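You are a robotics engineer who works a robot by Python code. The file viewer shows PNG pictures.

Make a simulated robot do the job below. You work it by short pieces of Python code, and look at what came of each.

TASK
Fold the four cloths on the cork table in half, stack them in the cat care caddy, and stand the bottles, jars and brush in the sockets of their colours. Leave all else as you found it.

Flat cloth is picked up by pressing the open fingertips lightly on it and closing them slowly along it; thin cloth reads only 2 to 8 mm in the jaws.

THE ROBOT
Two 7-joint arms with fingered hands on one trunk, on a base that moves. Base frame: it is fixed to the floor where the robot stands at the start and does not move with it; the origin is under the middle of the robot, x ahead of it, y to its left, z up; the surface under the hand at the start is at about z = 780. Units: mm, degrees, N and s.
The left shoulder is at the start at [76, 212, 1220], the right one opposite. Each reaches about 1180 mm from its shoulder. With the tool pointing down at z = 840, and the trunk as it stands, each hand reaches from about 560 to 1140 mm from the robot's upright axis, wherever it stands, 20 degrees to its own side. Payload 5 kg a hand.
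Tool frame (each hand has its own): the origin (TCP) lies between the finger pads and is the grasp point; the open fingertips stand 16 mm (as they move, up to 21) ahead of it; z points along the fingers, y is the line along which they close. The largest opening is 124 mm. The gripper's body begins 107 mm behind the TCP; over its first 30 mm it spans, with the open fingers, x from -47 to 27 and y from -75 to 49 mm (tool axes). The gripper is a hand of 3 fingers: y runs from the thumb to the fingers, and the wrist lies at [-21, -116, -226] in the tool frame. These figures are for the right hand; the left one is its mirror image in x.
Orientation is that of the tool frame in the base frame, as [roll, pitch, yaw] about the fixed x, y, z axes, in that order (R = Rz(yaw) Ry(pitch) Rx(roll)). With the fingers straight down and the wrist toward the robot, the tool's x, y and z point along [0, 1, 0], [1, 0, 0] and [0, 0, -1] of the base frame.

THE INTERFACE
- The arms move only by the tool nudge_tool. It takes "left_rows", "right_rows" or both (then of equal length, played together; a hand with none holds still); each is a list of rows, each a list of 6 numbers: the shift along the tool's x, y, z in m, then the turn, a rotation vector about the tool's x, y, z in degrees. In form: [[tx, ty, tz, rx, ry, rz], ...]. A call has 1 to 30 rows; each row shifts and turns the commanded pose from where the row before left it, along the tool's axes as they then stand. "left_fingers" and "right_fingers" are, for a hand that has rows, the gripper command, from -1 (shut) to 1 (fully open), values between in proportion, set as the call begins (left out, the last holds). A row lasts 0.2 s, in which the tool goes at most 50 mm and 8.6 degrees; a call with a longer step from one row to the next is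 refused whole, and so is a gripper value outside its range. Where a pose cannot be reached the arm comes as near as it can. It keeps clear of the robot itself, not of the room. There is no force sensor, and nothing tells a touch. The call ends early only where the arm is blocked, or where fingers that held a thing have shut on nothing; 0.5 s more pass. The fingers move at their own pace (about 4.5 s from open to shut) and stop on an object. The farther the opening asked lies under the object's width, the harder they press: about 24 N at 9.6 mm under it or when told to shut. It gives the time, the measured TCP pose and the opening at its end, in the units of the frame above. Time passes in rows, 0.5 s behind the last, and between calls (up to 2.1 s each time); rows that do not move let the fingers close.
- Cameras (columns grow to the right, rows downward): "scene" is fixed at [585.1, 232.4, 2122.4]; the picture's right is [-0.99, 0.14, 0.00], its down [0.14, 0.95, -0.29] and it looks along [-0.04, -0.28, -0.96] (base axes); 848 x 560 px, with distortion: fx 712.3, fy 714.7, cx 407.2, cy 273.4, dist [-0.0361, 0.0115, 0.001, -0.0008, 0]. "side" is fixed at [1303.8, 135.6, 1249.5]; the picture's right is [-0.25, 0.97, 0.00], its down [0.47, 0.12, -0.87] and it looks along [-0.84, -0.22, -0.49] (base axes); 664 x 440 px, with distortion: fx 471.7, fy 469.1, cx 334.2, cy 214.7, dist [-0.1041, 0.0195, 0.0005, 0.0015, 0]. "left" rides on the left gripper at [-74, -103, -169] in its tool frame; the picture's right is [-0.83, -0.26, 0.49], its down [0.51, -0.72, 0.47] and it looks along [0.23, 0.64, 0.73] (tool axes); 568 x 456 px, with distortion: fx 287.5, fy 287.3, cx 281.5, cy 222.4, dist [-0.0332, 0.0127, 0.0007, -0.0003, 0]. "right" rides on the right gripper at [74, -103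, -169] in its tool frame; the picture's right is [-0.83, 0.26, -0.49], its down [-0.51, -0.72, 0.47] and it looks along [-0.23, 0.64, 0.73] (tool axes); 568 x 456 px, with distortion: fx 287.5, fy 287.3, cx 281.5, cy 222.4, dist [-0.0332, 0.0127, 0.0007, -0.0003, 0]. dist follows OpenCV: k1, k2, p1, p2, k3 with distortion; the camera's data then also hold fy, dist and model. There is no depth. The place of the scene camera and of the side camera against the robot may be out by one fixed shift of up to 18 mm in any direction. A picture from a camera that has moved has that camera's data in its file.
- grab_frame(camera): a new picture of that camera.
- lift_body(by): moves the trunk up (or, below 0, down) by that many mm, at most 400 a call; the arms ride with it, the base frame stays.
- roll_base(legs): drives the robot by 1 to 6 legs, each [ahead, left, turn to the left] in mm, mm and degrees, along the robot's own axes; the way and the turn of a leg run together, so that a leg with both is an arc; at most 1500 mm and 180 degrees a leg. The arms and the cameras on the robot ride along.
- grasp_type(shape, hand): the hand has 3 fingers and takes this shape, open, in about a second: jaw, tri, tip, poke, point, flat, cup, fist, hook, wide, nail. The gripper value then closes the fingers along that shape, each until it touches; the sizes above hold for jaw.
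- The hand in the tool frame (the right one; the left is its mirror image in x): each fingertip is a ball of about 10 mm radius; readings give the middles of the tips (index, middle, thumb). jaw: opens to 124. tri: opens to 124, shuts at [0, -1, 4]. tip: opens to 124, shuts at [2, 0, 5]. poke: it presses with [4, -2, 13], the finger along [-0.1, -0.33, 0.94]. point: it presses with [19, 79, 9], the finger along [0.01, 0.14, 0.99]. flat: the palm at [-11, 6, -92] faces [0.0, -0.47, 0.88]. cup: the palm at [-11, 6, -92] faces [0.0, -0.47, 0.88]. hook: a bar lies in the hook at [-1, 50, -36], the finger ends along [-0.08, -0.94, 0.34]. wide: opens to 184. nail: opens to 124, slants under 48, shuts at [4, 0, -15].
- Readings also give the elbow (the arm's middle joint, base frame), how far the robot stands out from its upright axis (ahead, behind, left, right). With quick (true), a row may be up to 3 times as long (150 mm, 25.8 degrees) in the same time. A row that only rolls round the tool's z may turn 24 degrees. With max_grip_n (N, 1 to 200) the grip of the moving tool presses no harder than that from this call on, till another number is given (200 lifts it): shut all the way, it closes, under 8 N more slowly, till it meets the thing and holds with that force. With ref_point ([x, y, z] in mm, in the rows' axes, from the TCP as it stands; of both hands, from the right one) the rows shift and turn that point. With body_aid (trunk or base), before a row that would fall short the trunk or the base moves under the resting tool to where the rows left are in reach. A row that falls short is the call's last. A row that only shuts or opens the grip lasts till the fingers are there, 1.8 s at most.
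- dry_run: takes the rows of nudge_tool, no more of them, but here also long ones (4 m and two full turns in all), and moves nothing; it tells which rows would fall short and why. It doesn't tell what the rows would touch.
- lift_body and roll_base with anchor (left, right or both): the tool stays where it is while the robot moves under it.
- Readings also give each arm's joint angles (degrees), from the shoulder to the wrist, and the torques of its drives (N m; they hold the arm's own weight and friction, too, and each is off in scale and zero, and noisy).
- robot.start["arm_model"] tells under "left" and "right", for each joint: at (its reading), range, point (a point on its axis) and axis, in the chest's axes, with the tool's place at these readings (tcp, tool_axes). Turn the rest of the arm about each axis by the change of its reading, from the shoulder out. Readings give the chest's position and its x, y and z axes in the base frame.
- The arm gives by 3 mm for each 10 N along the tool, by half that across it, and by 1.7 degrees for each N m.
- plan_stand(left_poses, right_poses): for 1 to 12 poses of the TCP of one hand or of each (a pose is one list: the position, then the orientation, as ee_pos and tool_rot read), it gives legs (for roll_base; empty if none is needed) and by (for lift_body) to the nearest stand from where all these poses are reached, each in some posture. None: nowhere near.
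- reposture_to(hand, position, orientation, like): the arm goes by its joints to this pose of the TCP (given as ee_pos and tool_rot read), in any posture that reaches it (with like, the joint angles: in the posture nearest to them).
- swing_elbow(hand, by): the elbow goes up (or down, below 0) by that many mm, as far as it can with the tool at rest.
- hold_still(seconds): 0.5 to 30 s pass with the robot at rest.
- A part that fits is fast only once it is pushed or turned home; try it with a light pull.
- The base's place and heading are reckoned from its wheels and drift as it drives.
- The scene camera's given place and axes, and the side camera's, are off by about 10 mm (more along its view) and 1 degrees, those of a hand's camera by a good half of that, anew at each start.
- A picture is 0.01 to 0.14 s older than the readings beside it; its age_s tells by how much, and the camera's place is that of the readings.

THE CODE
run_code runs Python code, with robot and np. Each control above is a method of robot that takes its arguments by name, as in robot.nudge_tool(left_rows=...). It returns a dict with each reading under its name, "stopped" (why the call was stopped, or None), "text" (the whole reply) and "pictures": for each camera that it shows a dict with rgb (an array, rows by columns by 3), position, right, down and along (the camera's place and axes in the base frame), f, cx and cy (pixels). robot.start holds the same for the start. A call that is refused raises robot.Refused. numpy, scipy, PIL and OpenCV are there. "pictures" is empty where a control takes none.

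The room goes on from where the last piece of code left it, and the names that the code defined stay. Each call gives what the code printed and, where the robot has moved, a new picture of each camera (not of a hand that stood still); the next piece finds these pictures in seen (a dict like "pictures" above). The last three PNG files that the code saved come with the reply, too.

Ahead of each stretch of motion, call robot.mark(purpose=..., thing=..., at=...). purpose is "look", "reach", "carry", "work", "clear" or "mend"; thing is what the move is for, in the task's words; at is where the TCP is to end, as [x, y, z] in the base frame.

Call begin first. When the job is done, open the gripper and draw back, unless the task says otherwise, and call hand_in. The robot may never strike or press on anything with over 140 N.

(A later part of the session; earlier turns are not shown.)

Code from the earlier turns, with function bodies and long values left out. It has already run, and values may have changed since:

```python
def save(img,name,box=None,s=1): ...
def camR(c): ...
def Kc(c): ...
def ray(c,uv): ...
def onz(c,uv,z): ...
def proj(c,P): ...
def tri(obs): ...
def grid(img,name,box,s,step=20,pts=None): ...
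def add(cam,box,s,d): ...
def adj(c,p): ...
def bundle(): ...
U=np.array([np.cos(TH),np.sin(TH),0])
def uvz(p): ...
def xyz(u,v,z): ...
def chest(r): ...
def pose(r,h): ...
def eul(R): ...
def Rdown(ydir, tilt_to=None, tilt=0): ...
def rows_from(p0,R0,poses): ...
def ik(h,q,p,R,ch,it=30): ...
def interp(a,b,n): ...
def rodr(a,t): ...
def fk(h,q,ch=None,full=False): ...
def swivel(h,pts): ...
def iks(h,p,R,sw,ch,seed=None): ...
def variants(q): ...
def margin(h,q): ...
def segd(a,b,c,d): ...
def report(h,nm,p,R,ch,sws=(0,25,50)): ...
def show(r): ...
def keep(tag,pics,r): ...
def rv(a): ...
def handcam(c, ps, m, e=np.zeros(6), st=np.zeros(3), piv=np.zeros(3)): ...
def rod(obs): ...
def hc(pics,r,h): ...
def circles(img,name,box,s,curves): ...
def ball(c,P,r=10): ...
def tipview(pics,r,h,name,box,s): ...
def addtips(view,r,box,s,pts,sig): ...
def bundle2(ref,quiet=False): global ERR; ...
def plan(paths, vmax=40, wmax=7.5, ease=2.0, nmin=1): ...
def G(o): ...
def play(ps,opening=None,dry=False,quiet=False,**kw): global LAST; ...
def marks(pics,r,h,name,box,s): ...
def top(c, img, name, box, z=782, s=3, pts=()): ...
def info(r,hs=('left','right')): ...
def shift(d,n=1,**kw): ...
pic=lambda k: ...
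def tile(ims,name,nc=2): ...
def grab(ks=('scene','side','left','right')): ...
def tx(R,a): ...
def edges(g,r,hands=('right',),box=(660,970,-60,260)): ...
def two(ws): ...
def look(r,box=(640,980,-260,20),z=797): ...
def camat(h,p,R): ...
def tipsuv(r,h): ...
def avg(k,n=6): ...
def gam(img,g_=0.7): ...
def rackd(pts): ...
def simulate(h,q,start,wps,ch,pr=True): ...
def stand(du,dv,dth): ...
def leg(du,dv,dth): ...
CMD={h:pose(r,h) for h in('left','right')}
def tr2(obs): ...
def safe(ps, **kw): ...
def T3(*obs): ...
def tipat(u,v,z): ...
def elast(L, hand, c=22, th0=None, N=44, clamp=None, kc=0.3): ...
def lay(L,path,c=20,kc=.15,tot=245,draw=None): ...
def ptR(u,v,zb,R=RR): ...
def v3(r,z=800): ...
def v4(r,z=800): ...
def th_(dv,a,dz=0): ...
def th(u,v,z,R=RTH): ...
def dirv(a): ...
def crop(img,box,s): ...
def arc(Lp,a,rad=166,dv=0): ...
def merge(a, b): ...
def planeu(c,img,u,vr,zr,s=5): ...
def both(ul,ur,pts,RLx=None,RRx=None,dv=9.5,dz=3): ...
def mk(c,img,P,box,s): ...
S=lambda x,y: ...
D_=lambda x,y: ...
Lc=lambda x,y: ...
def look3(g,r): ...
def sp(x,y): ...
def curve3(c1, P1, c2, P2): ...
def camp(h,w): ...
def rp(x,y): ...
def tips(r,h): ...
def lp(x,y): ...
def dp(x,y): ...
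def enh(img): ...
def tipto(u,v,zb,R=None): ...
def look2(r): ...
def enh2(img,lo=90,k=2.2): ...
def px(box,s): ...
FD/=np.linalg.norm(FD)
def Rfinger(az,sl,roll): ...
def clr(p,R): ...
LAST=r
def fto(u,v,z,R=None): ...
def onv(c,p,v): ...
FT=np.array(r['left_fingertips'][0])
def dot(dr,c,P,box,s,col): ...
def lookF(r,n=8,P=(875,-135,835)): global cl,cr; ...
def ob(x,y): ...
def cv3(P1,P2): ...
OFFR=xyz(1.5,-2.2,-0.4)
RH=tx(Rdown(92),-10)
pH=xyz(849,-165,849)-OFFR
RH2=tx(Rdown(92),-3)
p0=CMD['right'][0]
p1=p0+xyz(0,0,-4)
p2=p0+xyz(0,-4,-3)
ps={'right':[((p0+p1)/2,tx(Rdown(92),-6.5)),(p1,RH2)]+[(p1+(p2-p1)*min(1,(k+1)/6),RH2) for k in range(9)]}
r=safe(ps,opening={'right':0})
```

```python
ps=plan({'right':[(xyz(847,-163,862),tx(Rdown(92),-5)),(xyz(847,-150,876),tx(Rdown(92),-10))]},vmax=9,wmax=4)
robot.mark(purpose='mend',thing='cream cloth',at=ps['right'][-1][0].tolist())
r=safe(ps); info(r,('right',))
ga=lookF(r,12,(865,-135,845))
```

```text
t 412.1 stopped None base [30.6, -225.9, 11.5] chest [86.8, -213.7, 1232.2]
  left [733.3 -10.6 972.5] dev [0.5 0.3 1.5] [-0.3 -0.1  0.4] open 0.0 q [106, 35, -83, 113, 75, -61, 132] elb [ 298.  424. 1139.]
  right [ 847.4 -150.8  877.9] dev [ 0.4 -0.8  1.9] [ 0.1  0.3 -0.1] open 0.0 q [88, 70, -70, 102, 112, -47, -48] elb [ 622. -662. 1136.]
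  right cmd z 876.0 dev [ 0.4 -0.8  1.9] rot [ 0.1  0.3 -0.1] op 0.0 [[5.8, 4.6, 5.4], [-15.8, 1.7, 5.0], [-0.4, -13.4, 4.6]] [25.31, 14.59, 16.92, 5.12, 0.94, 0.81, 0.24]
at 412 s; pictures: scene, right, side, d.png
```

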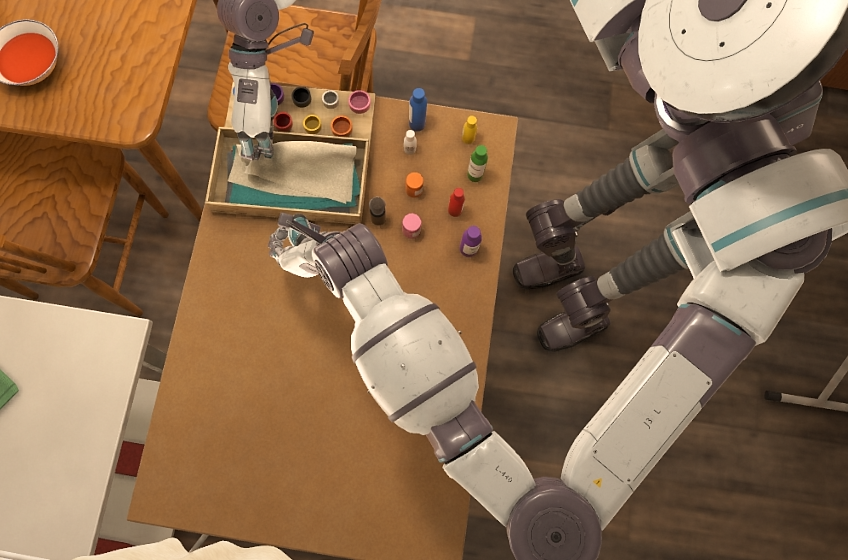

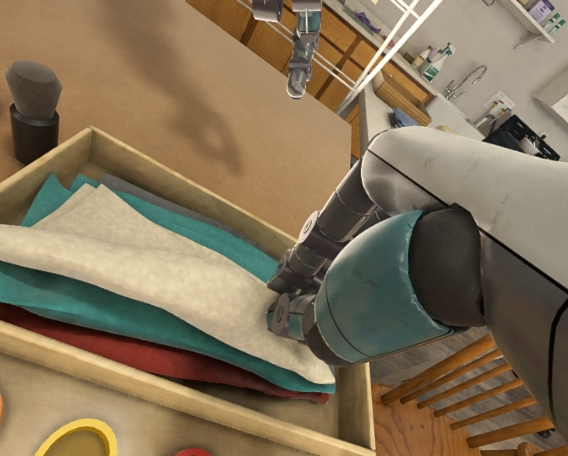

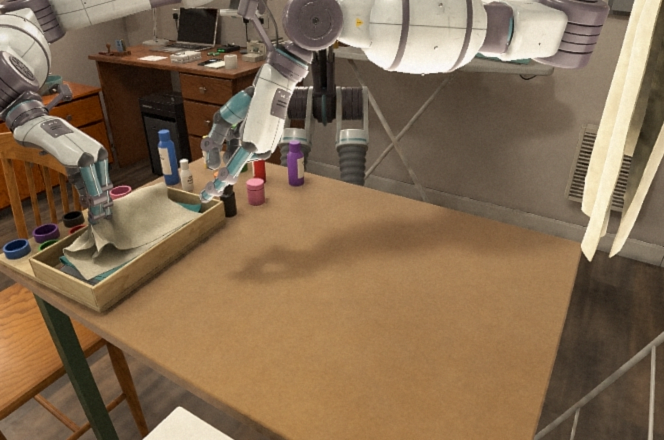

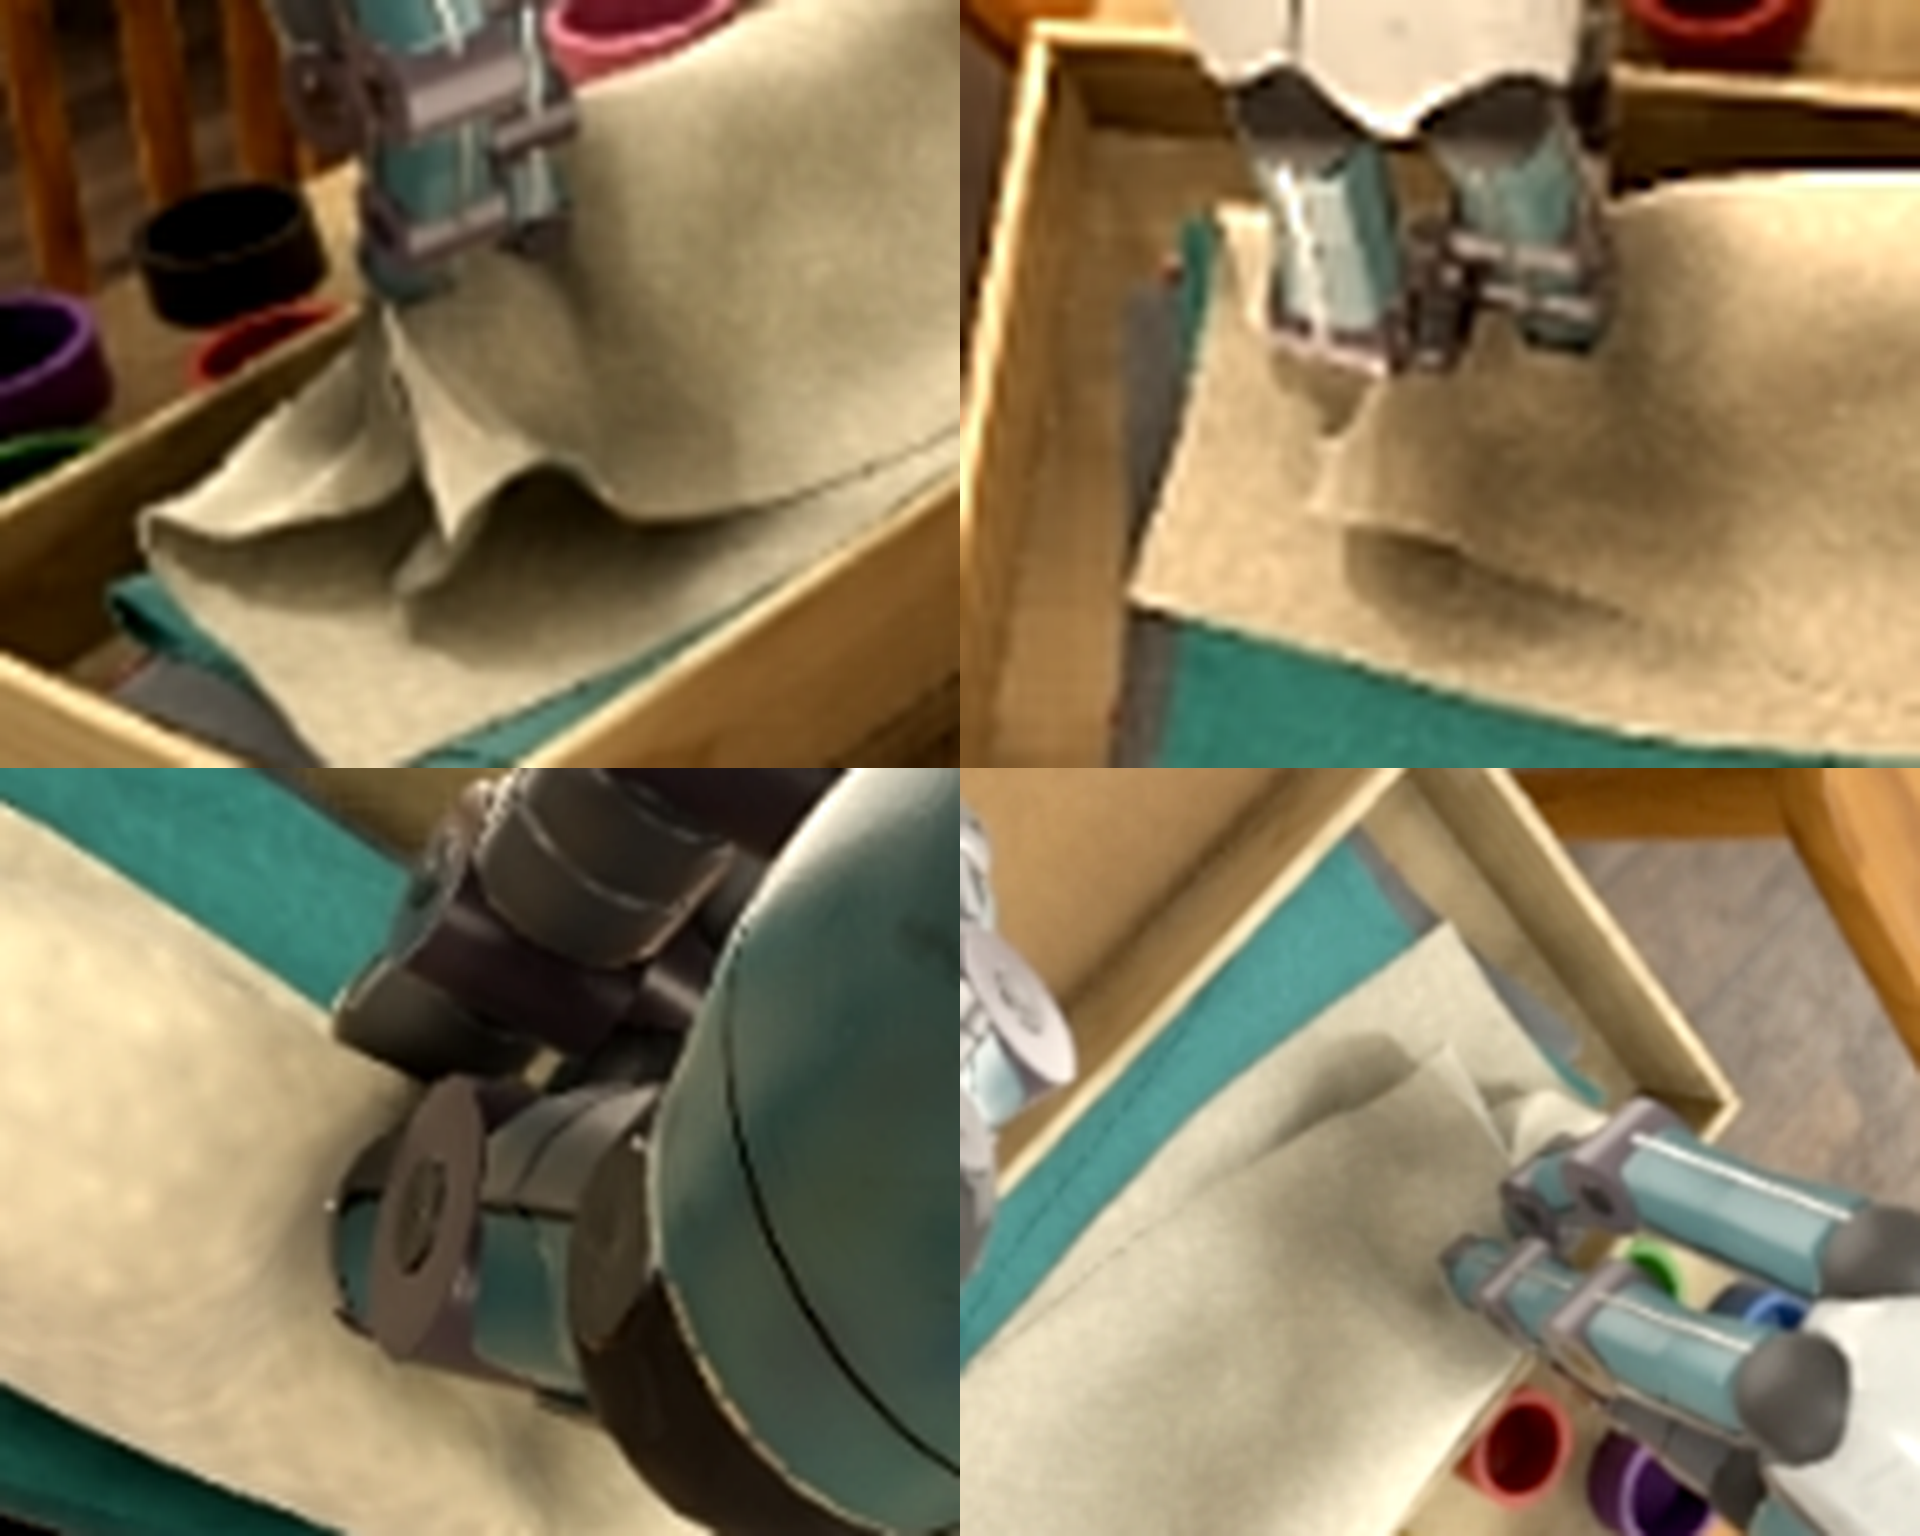

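```python
print('kink',T3(ob(450,540),ob(1315,510),ob(1450,1045)))
print('corner?',T3(ob(398,592),ob(1325,440)),T3(ob(398,592),ob(1480,1085)))
cv3([(1420,1068),(1385,1090),(1340,1110),(1290,1138),(1220,1180)],[(450,540),(490,495),(545,463),(590,485),(625,517),(700,515),(800,492),(950,432)])
gs=avg('side',25); gc=avg('scene',25)
tile([crop(enh2(gs['rgb'],20,1.5),(65,215,135,280),14),crop(enh2(gc['rgb'],40,1.4),(228,140,288,196),16)],'e.png')
```

```text
kink (array([ 889.4, -116.8,  832.8]), [0.5, 2.2, 2.4])
corner? (array([ 894. , -134.5,  816.9]), [0.6, 0.6]) (array([ 895. , -138.8,  818.7]), [4.9, 4.9])
(array([ 876.7, -115. ,  837.9]), [0.0, 0.0])
(array([ 866. , -114. ,  834.9]), [0.0, 0.0])
(array([ 857.4, -116. ,  822.1]), [0.0, 0.0])
(array([ 844.5, -117.1,  811.9]), [0.1, 0.1])
(array([ 822.6, -114.7,  805.1]), [0.1, 0.1])
at 412 s; pictures: e.png
```

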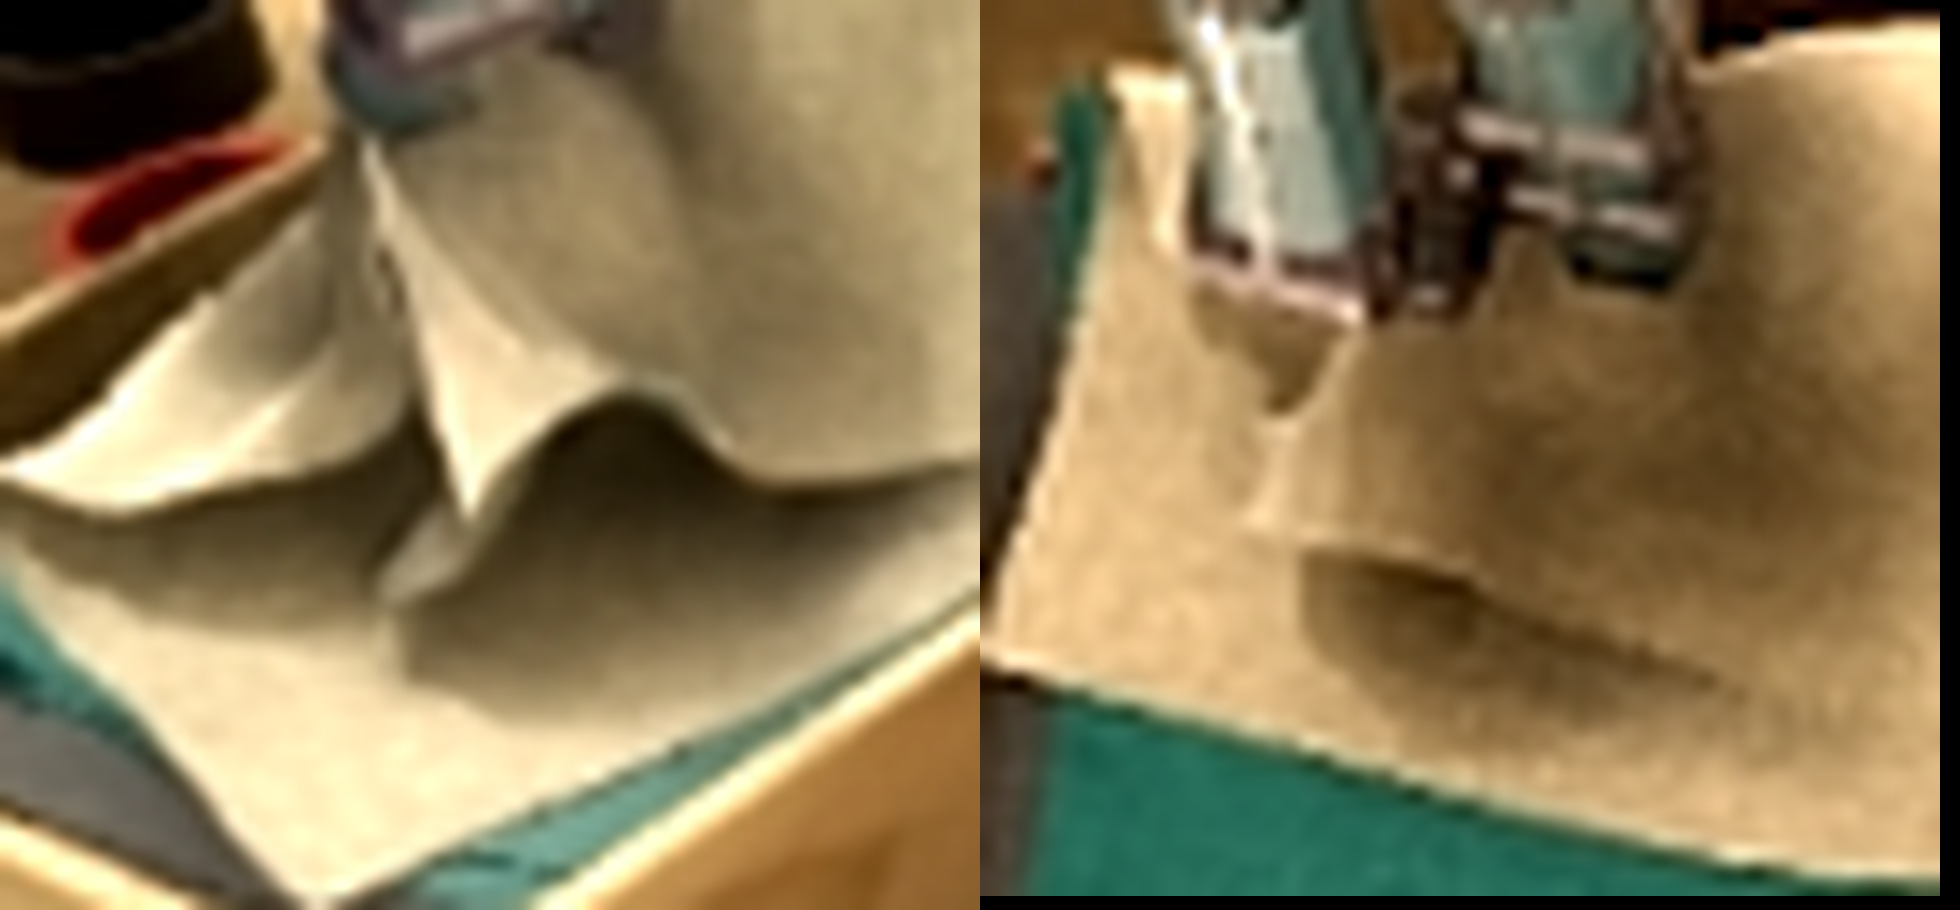

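```python
SPH=[(FT-FD*s,12.5 if s>15 else 10) for s in (0,22,35,50,65,80,105)]+[(np.array(p,float),rr) for p,rr in [((15,45,-45),14),((15,15,-40),13),((15,45,-100),15),((-23,37,-33),11),((-25,10,-30),13),((-20,-25,-45),16),((-15,-45,-75),22),((30,30,-125),20),((-15,30,-125),20),((25,-55,-130),25),((-74,-103,-169),25),((21,-116,-226),60)]]
SPR=[(np.array(p,float),rr) for p,rr in [((6,5,5),10),((-16,3,5),10),((0,-13,5),10),((8,20,-15),13),((-16,20,-15),13),((8,35,-45),14),((-16,35,-45),14),((8,40,-90),14),((-18,40,-90),14),((0,-30,-20),13),((5,-50,-65),22),((-30,30,-125),20),((10,30,-125),20),((-25,-55,-130),25),((74,-103,-169),25),((-21,-116,-226),60)]]
def hh(wl,wr): return min(np.linalg.norm(wl[0]+wl[1]@a-wr[0]-wr[1]@b)-ra-rb for a,ra in SPH for b,rb in SPR)
def clr(p,R):
    m=1e9
    for c,rr in SPH:
        q=uvz(p+R@c); vw=-68+0.074*(q[0]-660); uw=947-0.07*(q[1]+47); dz=max(q[2]-830,0)
        if q[0]<960: m=min(m,np.hypot(max(vw-q[1],q[1]-vw-7,0),dz)-rr)
        if q[1]<-40: m=min(m,np.hypot(max(uw-q[0],q[0]-uw-7,0),dz)-rr)
        m=min(m,q[2]-781-rr)
    return m
ch=chest(LAST)
for az,sl,roll in [(-75,34,-15),(-75,34,-25),(-85,34,-20),(-70,33,-30),(-85,34,-10)]:
    R=Rfinger(az,sl,roll); W=[fto(865,-70,860,R),fto(873,-108,820,R),fto(876,-130,819,R),fto(930,-120,826,R)]
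    q=np.array(LAST['left_joint angles']);cur=CMD['left'];em=0;dm=1e9
    for w in W:
        for pp,RR_ in interp(cur,w,14): q,ep,er,pts=ik('left',q,pp,RR_,ch); em=max(em,ep); dm=min(dm,rackd(pts))
        cur=w
    print(az,roll,[round(clr(*w)) for w in W],[round(hh(w,CMD['right'])) for w in W],'err %.0f'%em,q.round(),'rack %.0f'%dm)
```

```text
-75 -15 [23, 10, 21, 11] [29, 0, -21, 22] err 0 [105.  -4. -82.  53. 100. -76. 141.] rack 178
-75 -25 [23, 10, 21, 11] [29, 1, -17, 26] err 0 [105.  -8. -81.  44. 104. -81. 143.] rack 178
-85 -20 [23, 9, 21, 10] [31, 2, -20, 29] err 0 [106. -10. -83.  40. 105. -84. 129.] rack 178
-70 -30 [23, 9, 21, 11] [31, 4, -12, 27] err 0 [105.  -8. -80.  43. 106. -80. 151.] rack 178
-85 -10 [23, 9, 21, 10] [27, 3, -15, 22] err 0 [106.  -5. -83.  51. 101. -79. 127.] rack 178
at 412 s; pictures: none, as the robot has not moved
```

```python
print(uvz(CMD['right'][0]), uvz(CMD['left'][0]))
print([k for k in LAST.keys()])
```

```text
[ 847. -150.  876.] [732.8 -10.9 971. ]
['stopped', 'text', 't', 'left_ee_pos', 'left_tool_rot', 'left_opening', 'left_shape', 'left_fingertips', 'left_joint angles', 'left_joint torques', 'left_elbow', 'right_ee_pos', 'right_tool_rot', 'right_opening', 'right_shape', 'right_fingertips', 'right_joint angles', 'right_joint torques', 'right_elbow', "right joints allow a turn about the tool's z of", 'trunk travel left (down, up)', 'robot x, y, heading', 'stands out', 'chest position', 'chest axes', 'pictures']
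at 412 s; pictures: none, as the robot has not moved
```

```python
r=LAST
g=lookF(r)
print(tips(r,'right'),tips(r,'left'),r['right_opening'])
save(crop(enh2(g['side']['rgb'],25,1.2),(0,0,664,440),2),'e1.png')
```

```text
[[841.4, -145.6, 873.4], [863.1, -147.7, 873.2], [848.3, -163.2, 871.1]] [[781.8, 29.6, 924.3], [702.0, 42.8, 1006.9], [761.7, 36.3, 973.0]] 0.0
Traceback (most recent call last):
  File "code203", line 4, in <module>
    save(crop(enh2(g['side']['rgb'],25,1.2),(0,0,664,440),2),'e1.png')
    ~~~~^^^^^^^^^^^^^^^^^^^^^^^^^^^^^^^^^^^^^^^^^^^^^^^^^^^^^^^^^^^^^^
  File "code1", line 10, in save
    im=Image.fromarray(img)
TypeError: a bytes-like object is required, not 'Image'
at 412 s; pictures: d.png
```

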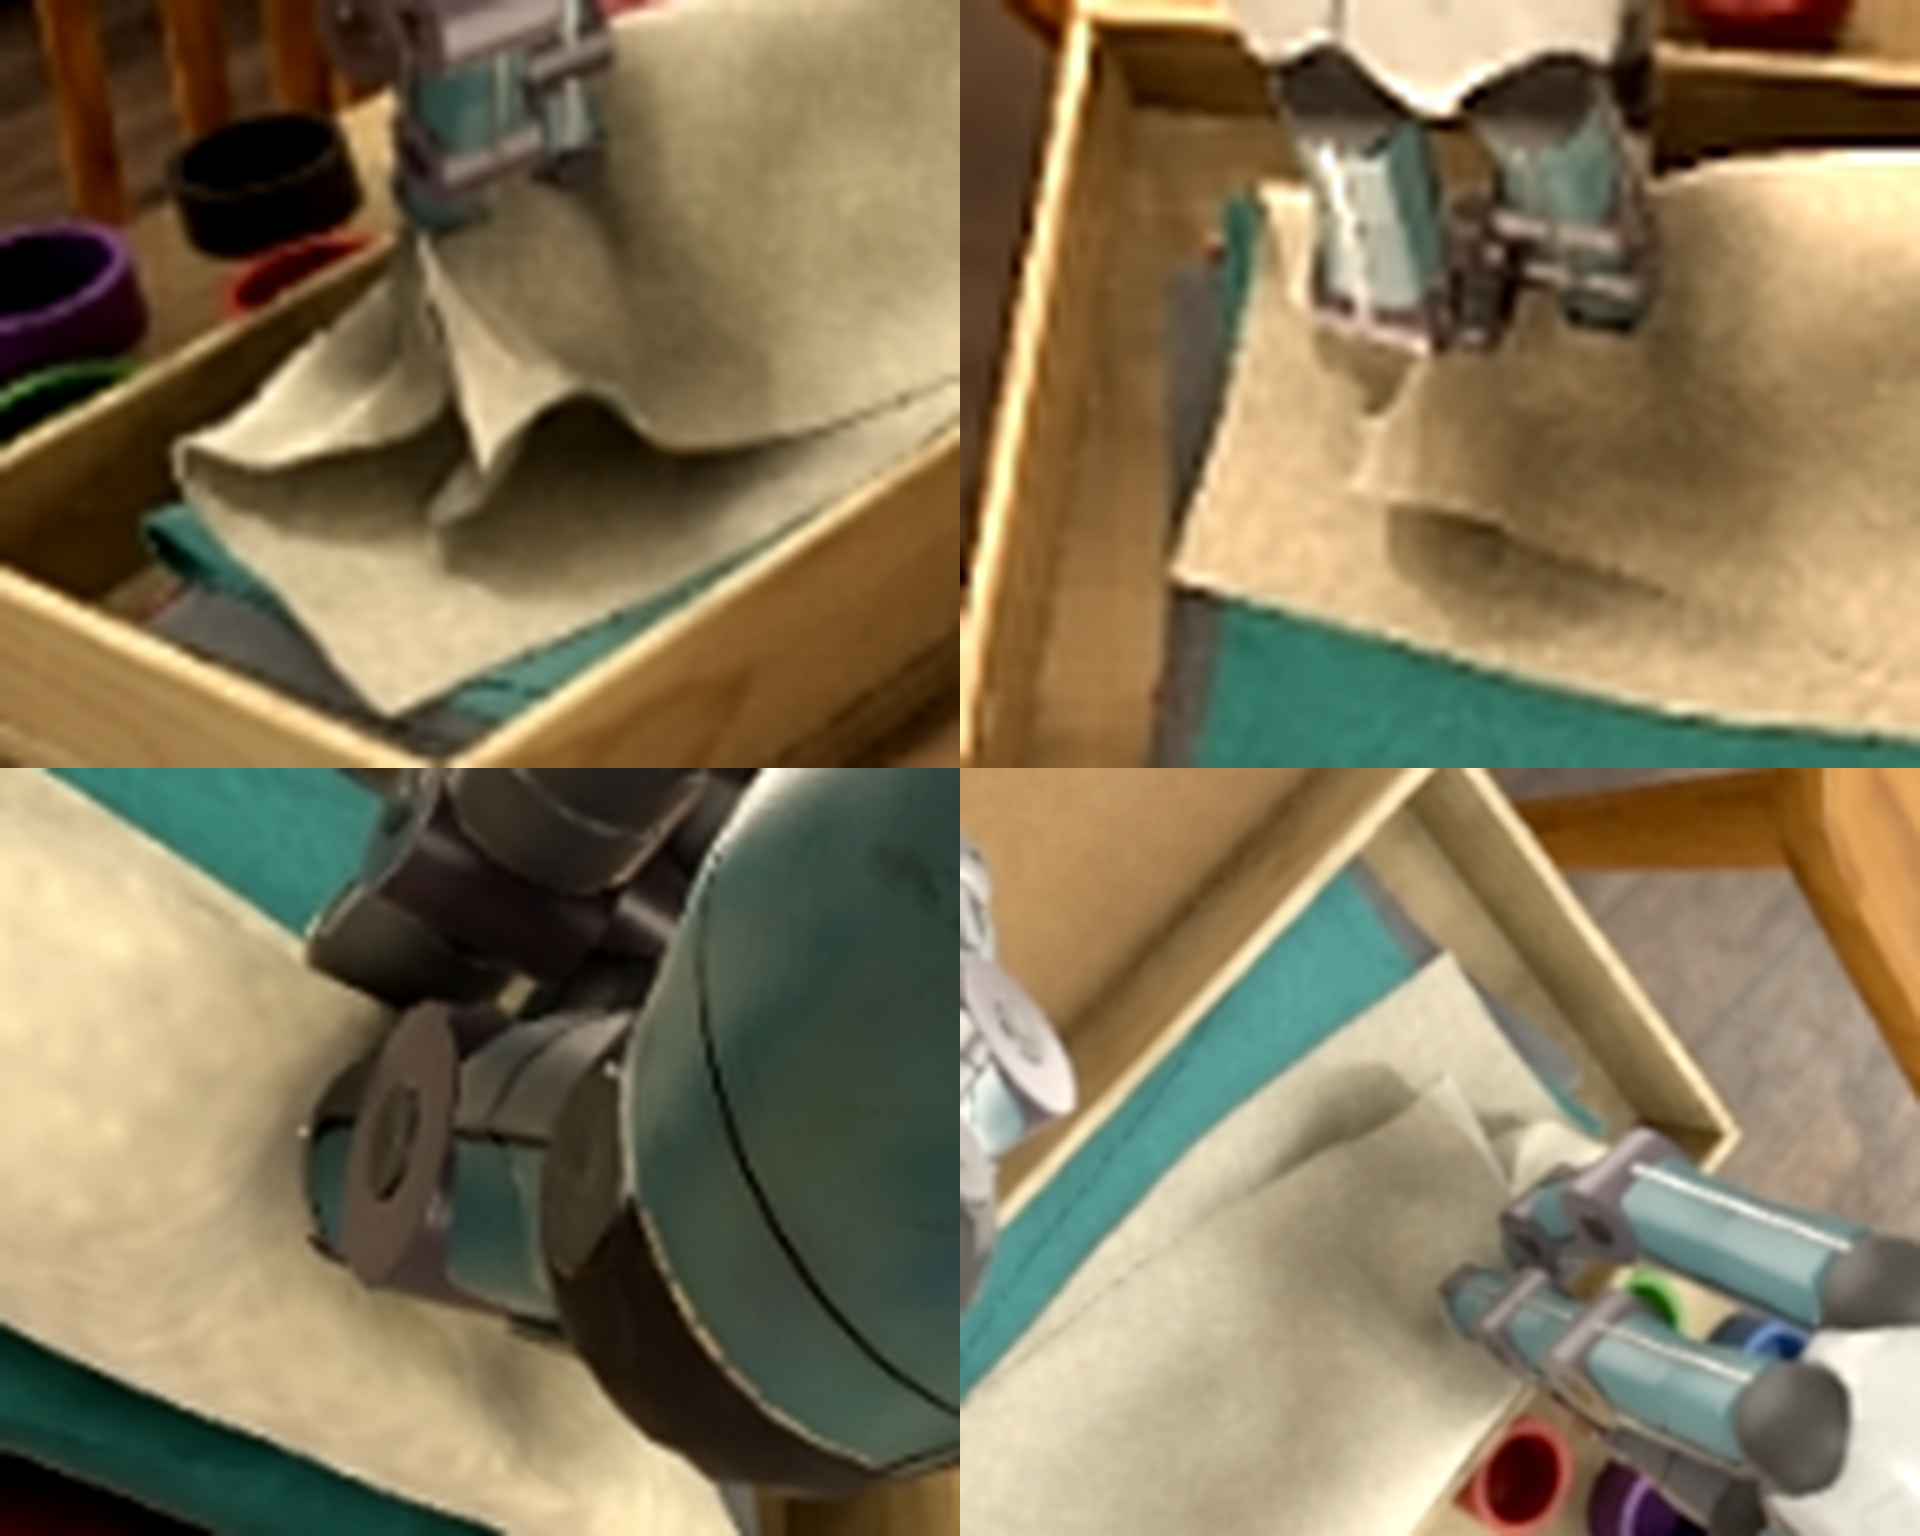

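```python
crop(enh2(g['side']['rgb'],15,1.15),(0,0,664,440),2.5).save('e1.png')
crop(enh2(g['scene']['rgb'],15,1.1),(0,0,848,560),2.2).save('e2.png')
crop(gam(g['left']['rgb']),(0,0,568,456),2.5).save('e3.png')
```

```text
at 412 s; pictures: e1.png, e2.png, e3.png
```

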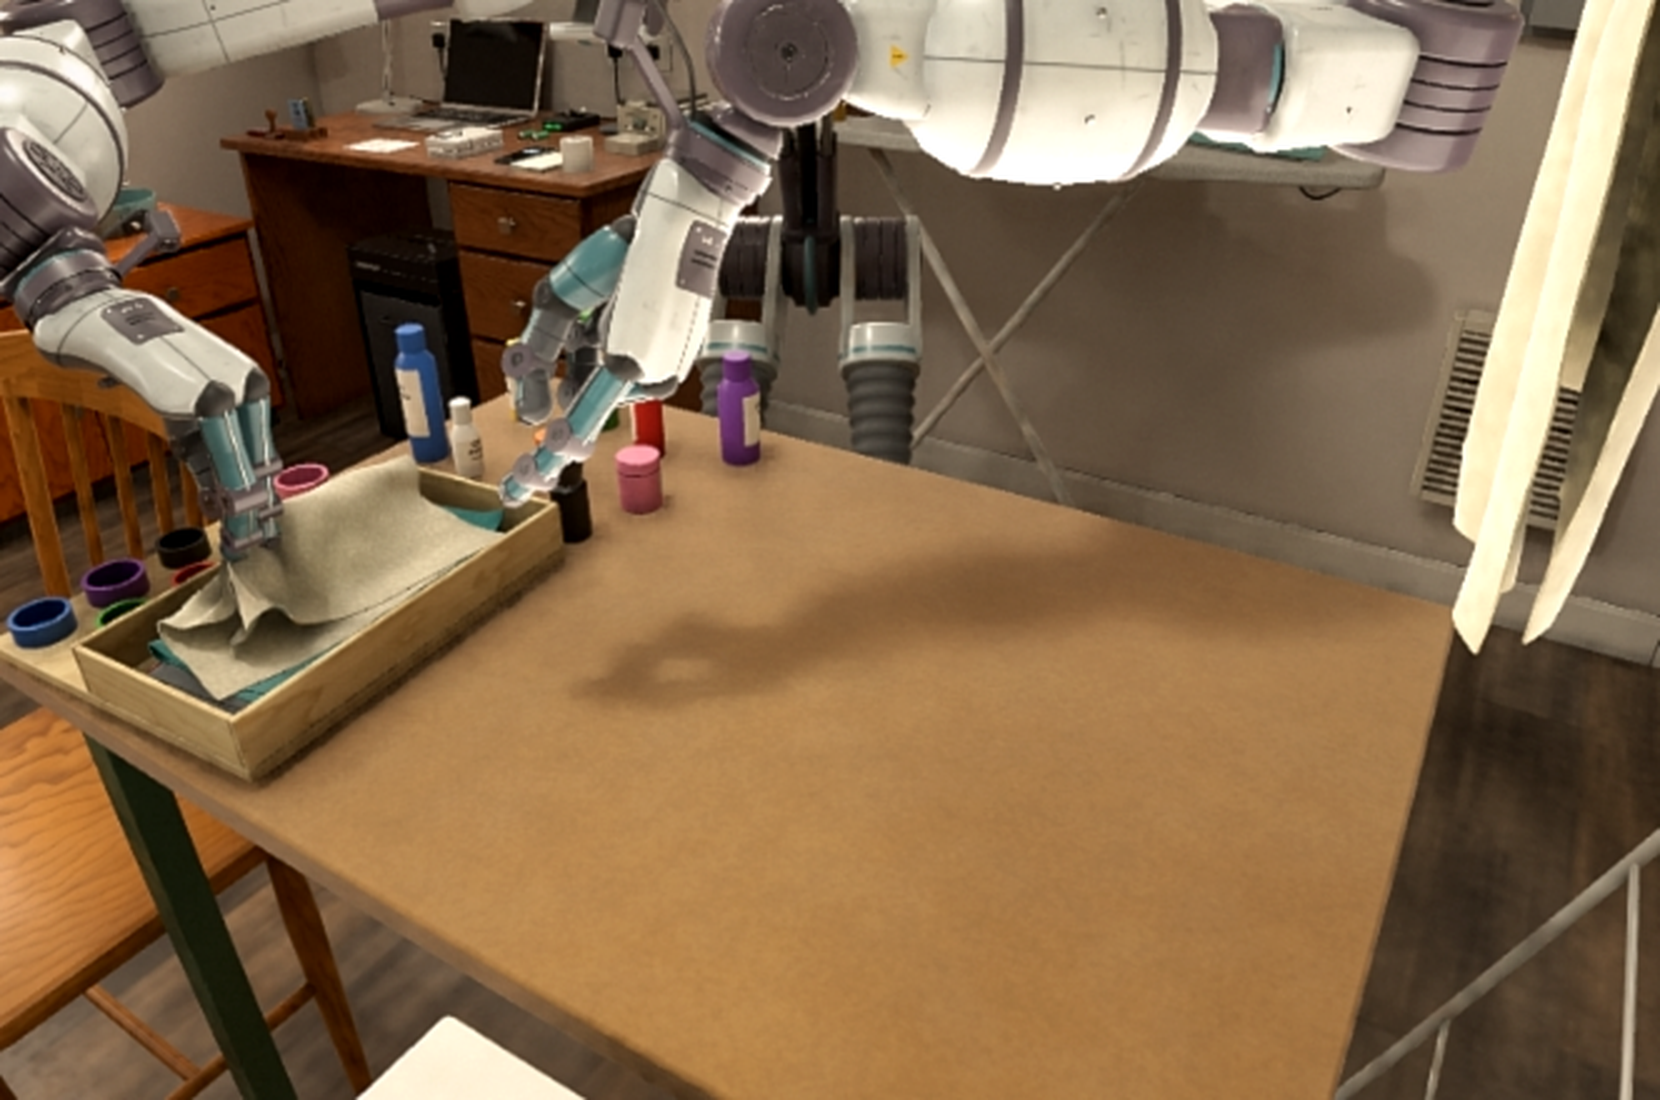

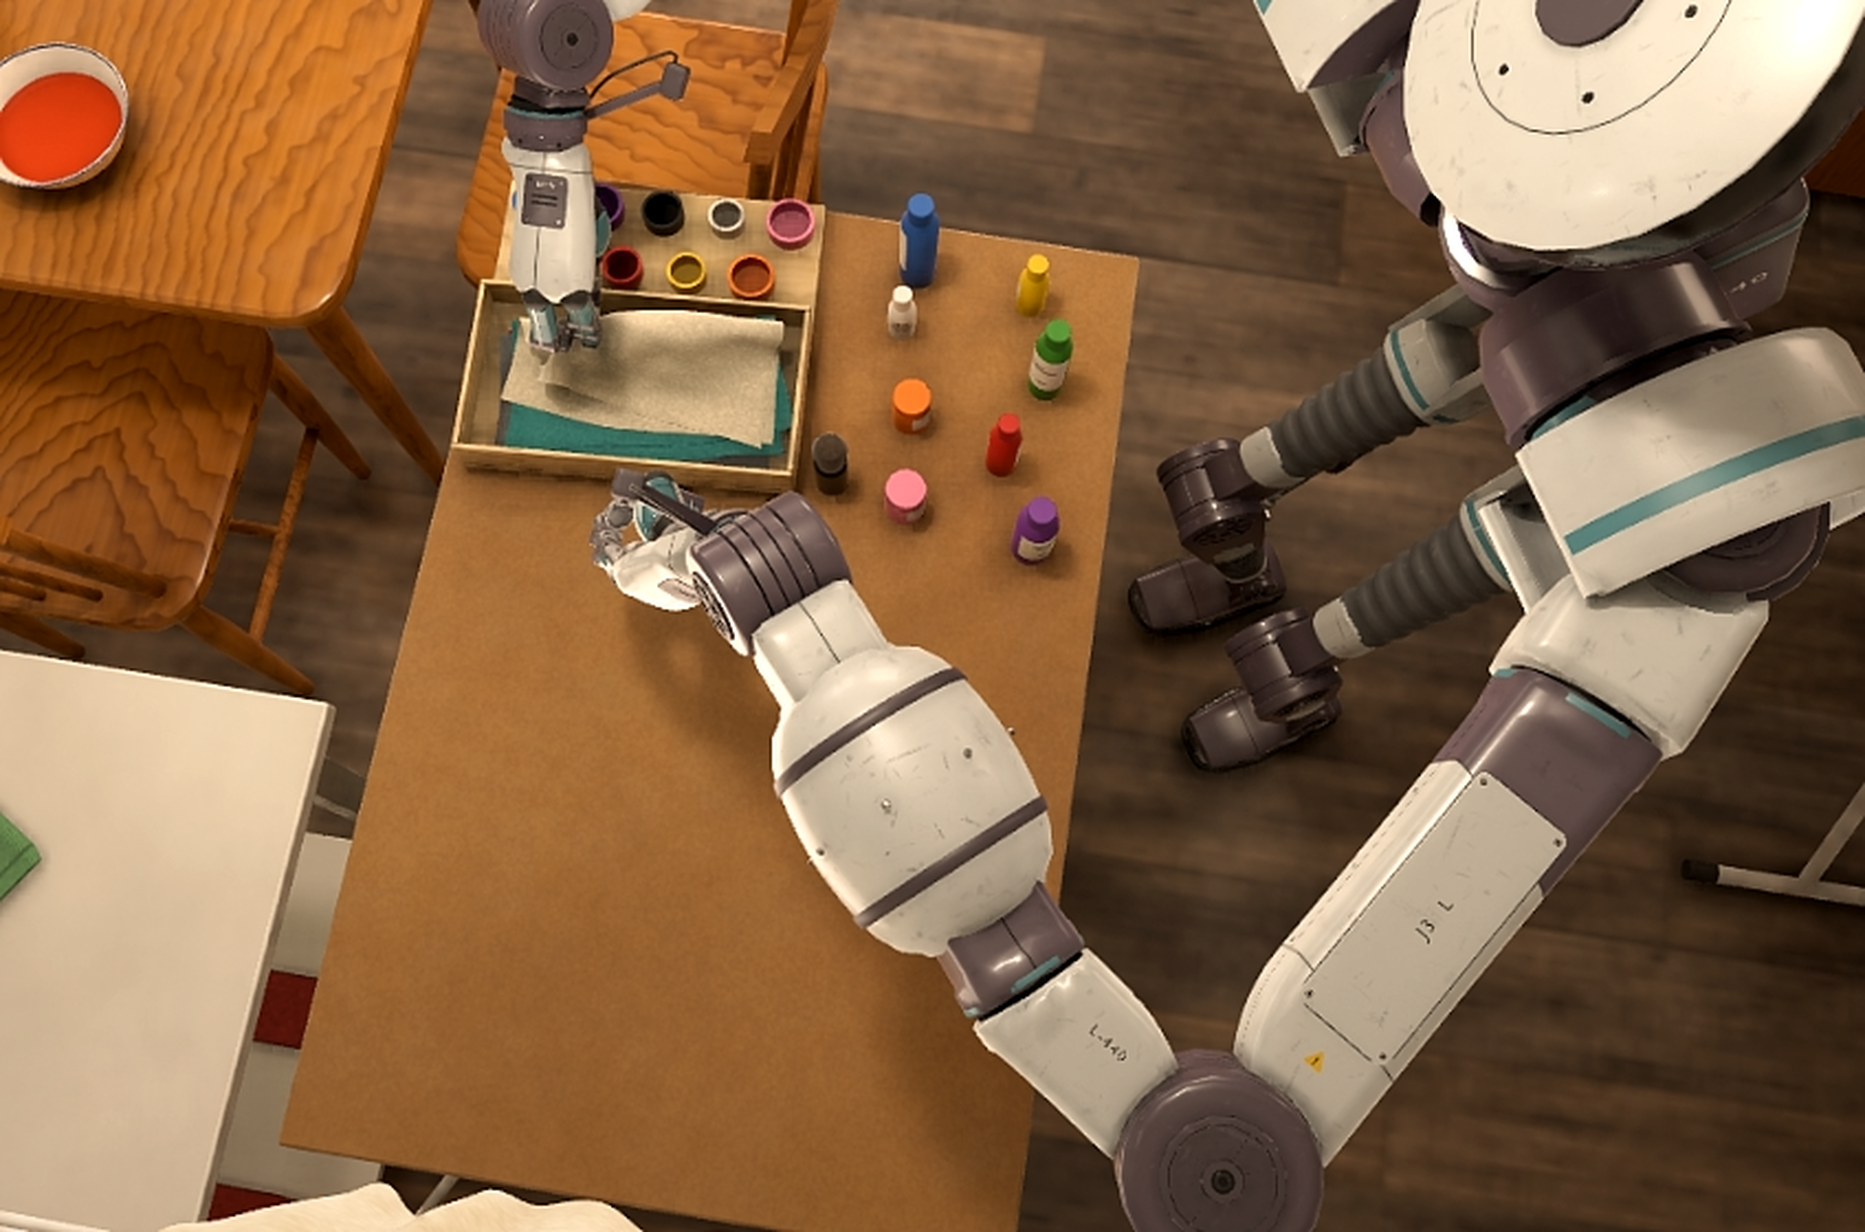

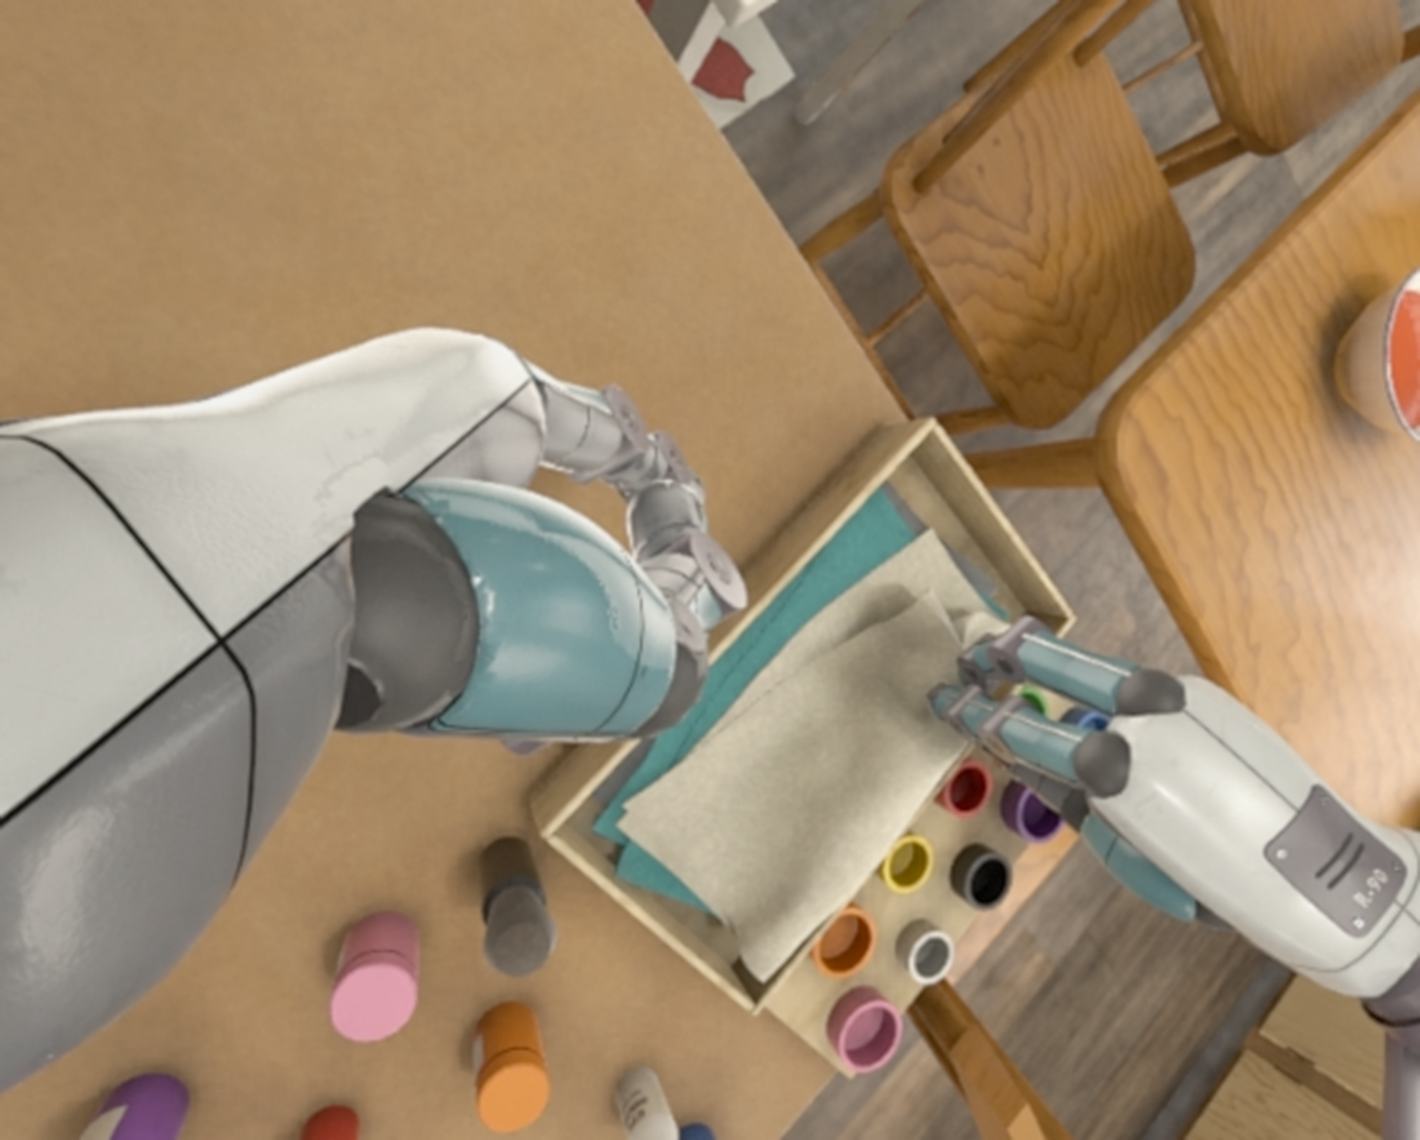

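```python
print(SPR)
def clrR(p,R,S=None):
    m=1e9
    for c,rr in (S or SPR):
        q=uvz(p+R@np.array(c)); vw=-220+0.069*(q[0]-670); dz=max(q[2]-830,0)
        m=min(m,np.hypot(max(q[1]-vw,vw-7-q[1],0),dz)-rr)
    return m
for tl,a in((22,-18),(28,-20),(22,-25)):
    R=tx(Rdown(88,U,tl),a)
    for z in (866,835,822):
        w=(xyz(850,-141,z),R); print(tl,a,z,round(clrR(*w),1),[uvz(w[0]+R@np.array(t)).round(0) for t in LAST['right_fingertips']])
    play(plan({'right':[(xyz(850,-141,866),R),(xyz(850,-141,825),R)]}),dry=True)
simulate('right',np.array(LAST['right_joint angles']),CMD['right'],[('a',(xyz(850,-141,866),tx(Rdown(88,U,25),-20))),('b',(xyz(850,-141,825),tx(Rdown(88,U,25),-20)))],chest(LAST))
```

```text
[(array([6., 5., 5.]), 10), (array([-16.,   3.,   5.]), 10), (array([  0., -13.,   5.]), 10), (array([  8.,  20., -15.]), 13), (array([-16.,  20., -15.]), 13), (array([  8.,  35., -45.]), 14), (array([-16.,  35., -45.]), 14), (array([  8.,  40., -90.]), 14), (array([-18.,  40., -90.]), 14), (array([  0., -30., -20.]), 13), (array([  5., -50., -65.]), 22), (array([ -30.,   30., -125.]), 20), (array([  10.,   30., -125.]), 20), (array([ -25.,  -55., -130.]), 25), (array([  74., -103., -169.]), 25), (array([ -21., -116., -226.]), 60)]
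22 -18 866 42.0 [array([ 846., -135.,  860.]), array([ 866., -138.,  868.]), array([ 853., -152.,  858.])]
22 -18 835 22.0 [array([ 846., -135.,  829.]), array([ 866., -138.,  837.]), array([ 853., -152.,  827.])]
22 -18 822 10.2 [array([ 846., -135.,  816.]), array([ 866., -138.,  824.]), array([ 853., -152.,  814.])]
dry 7 every row is in reach
28 -20 866 40.5 [array([ 847., -135.,  860.]), array([ 866., -138.,  870.]), array([ 854., -152.,  858.])]
28 -20 835 18.4 [array([ 847., -135.,  829.]), array([ 866., -138.,  839.]), array([ 854., -152.,  827.])]
28 -20 822 5.4 [array([ 847., -135.,  816.]), array([ 866., -138.,  826.]), array([ 854., -152.,  814.])]
dry 8 every row is in reach
22 -25 866 38.2 [array([ 846., -134.,  861.]), array([ 866., -138.,  868.]), array([ 854., -151.,  857.])]
22 -25 835 15.2 [array([ 846., -134.,  830.]), array([ 866., -138.,  837.]), array([ 854., -151.,  826.])]
22 -25 822 2.2 [array([ 846., -134.,  817.]), array([ 866., -138.,  824.]), array([ 854., -151.,  813.])]
dry 7 every row is in reach
right a [ 80.  77. -72. 114.  97. -16. -54.] err 0.0 elbow [ 585. -703. 1143.] rack 817
right b [ 77.  75. -72. 111. 100. -14. -60.] err 0.0 elbow [ 587. -696. 1127.] rack 840
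at 412 s; pictures: scene, side
```

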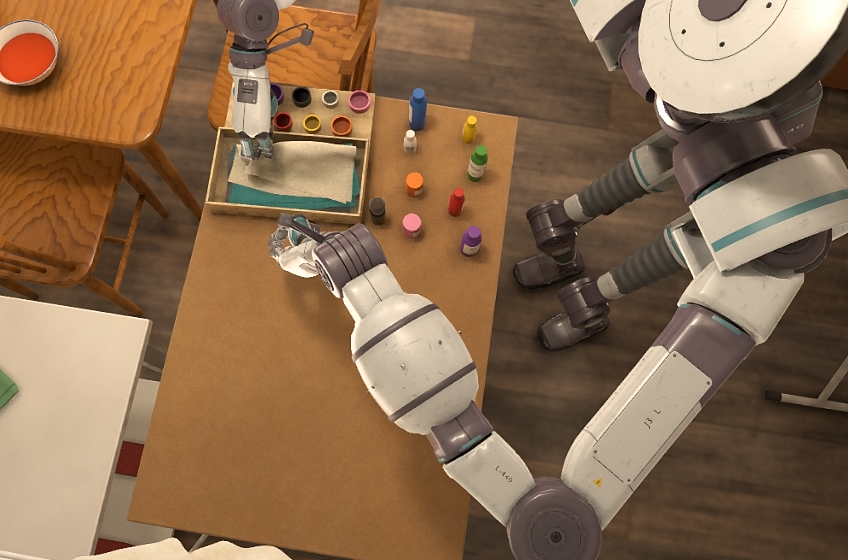

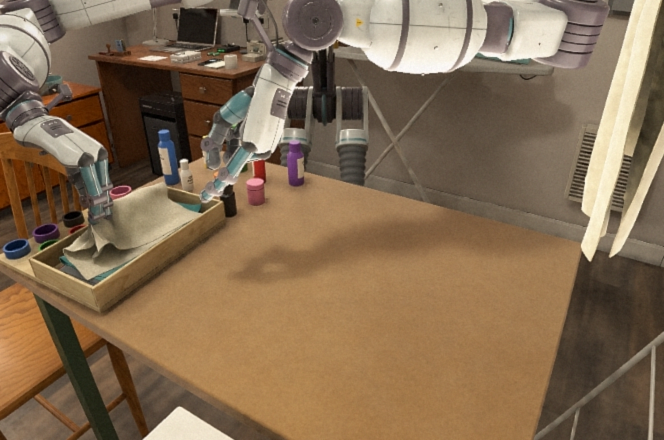

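```python
R=tx(Rdown(88,U,25),-18)
robot.mark(purpose='mend',thing='cream cloth',at=xyz(850,-142,868).tolist())
r=play(plan({'right':[(xyz(850,-142,868),R)]},wmax=5))
g=lookF(r); print(tips(r,'right'))
```

```text
t 414.2 stopped None base [30.6, -225.9, 11.5] chest [86.8, -213.6, 1232.2]
  left [733.3 -10.5 972.5] dev [0.5 0.4 1.5] [-0.3 -0.1  0.4] open 0.0 q [106, 35, -83, 113, 75, -61, 132] elb [ 298.  424. 1139.]
  right [ 849.9 -143.4  869.9] dev [-0.1 -1.4  1.9] [-0.2  0.3 -0.1] open 0.0 q [81, 77, -71, 114, 92, -19, -48] elb [ 585. -703. 1144.]
[[846.3, -137.2, 864.2], [866.1, -140.7, 872.7], [853.5, -154.7, 862.2]]
at 414 s; pictures: scene, right, side, d.png
```

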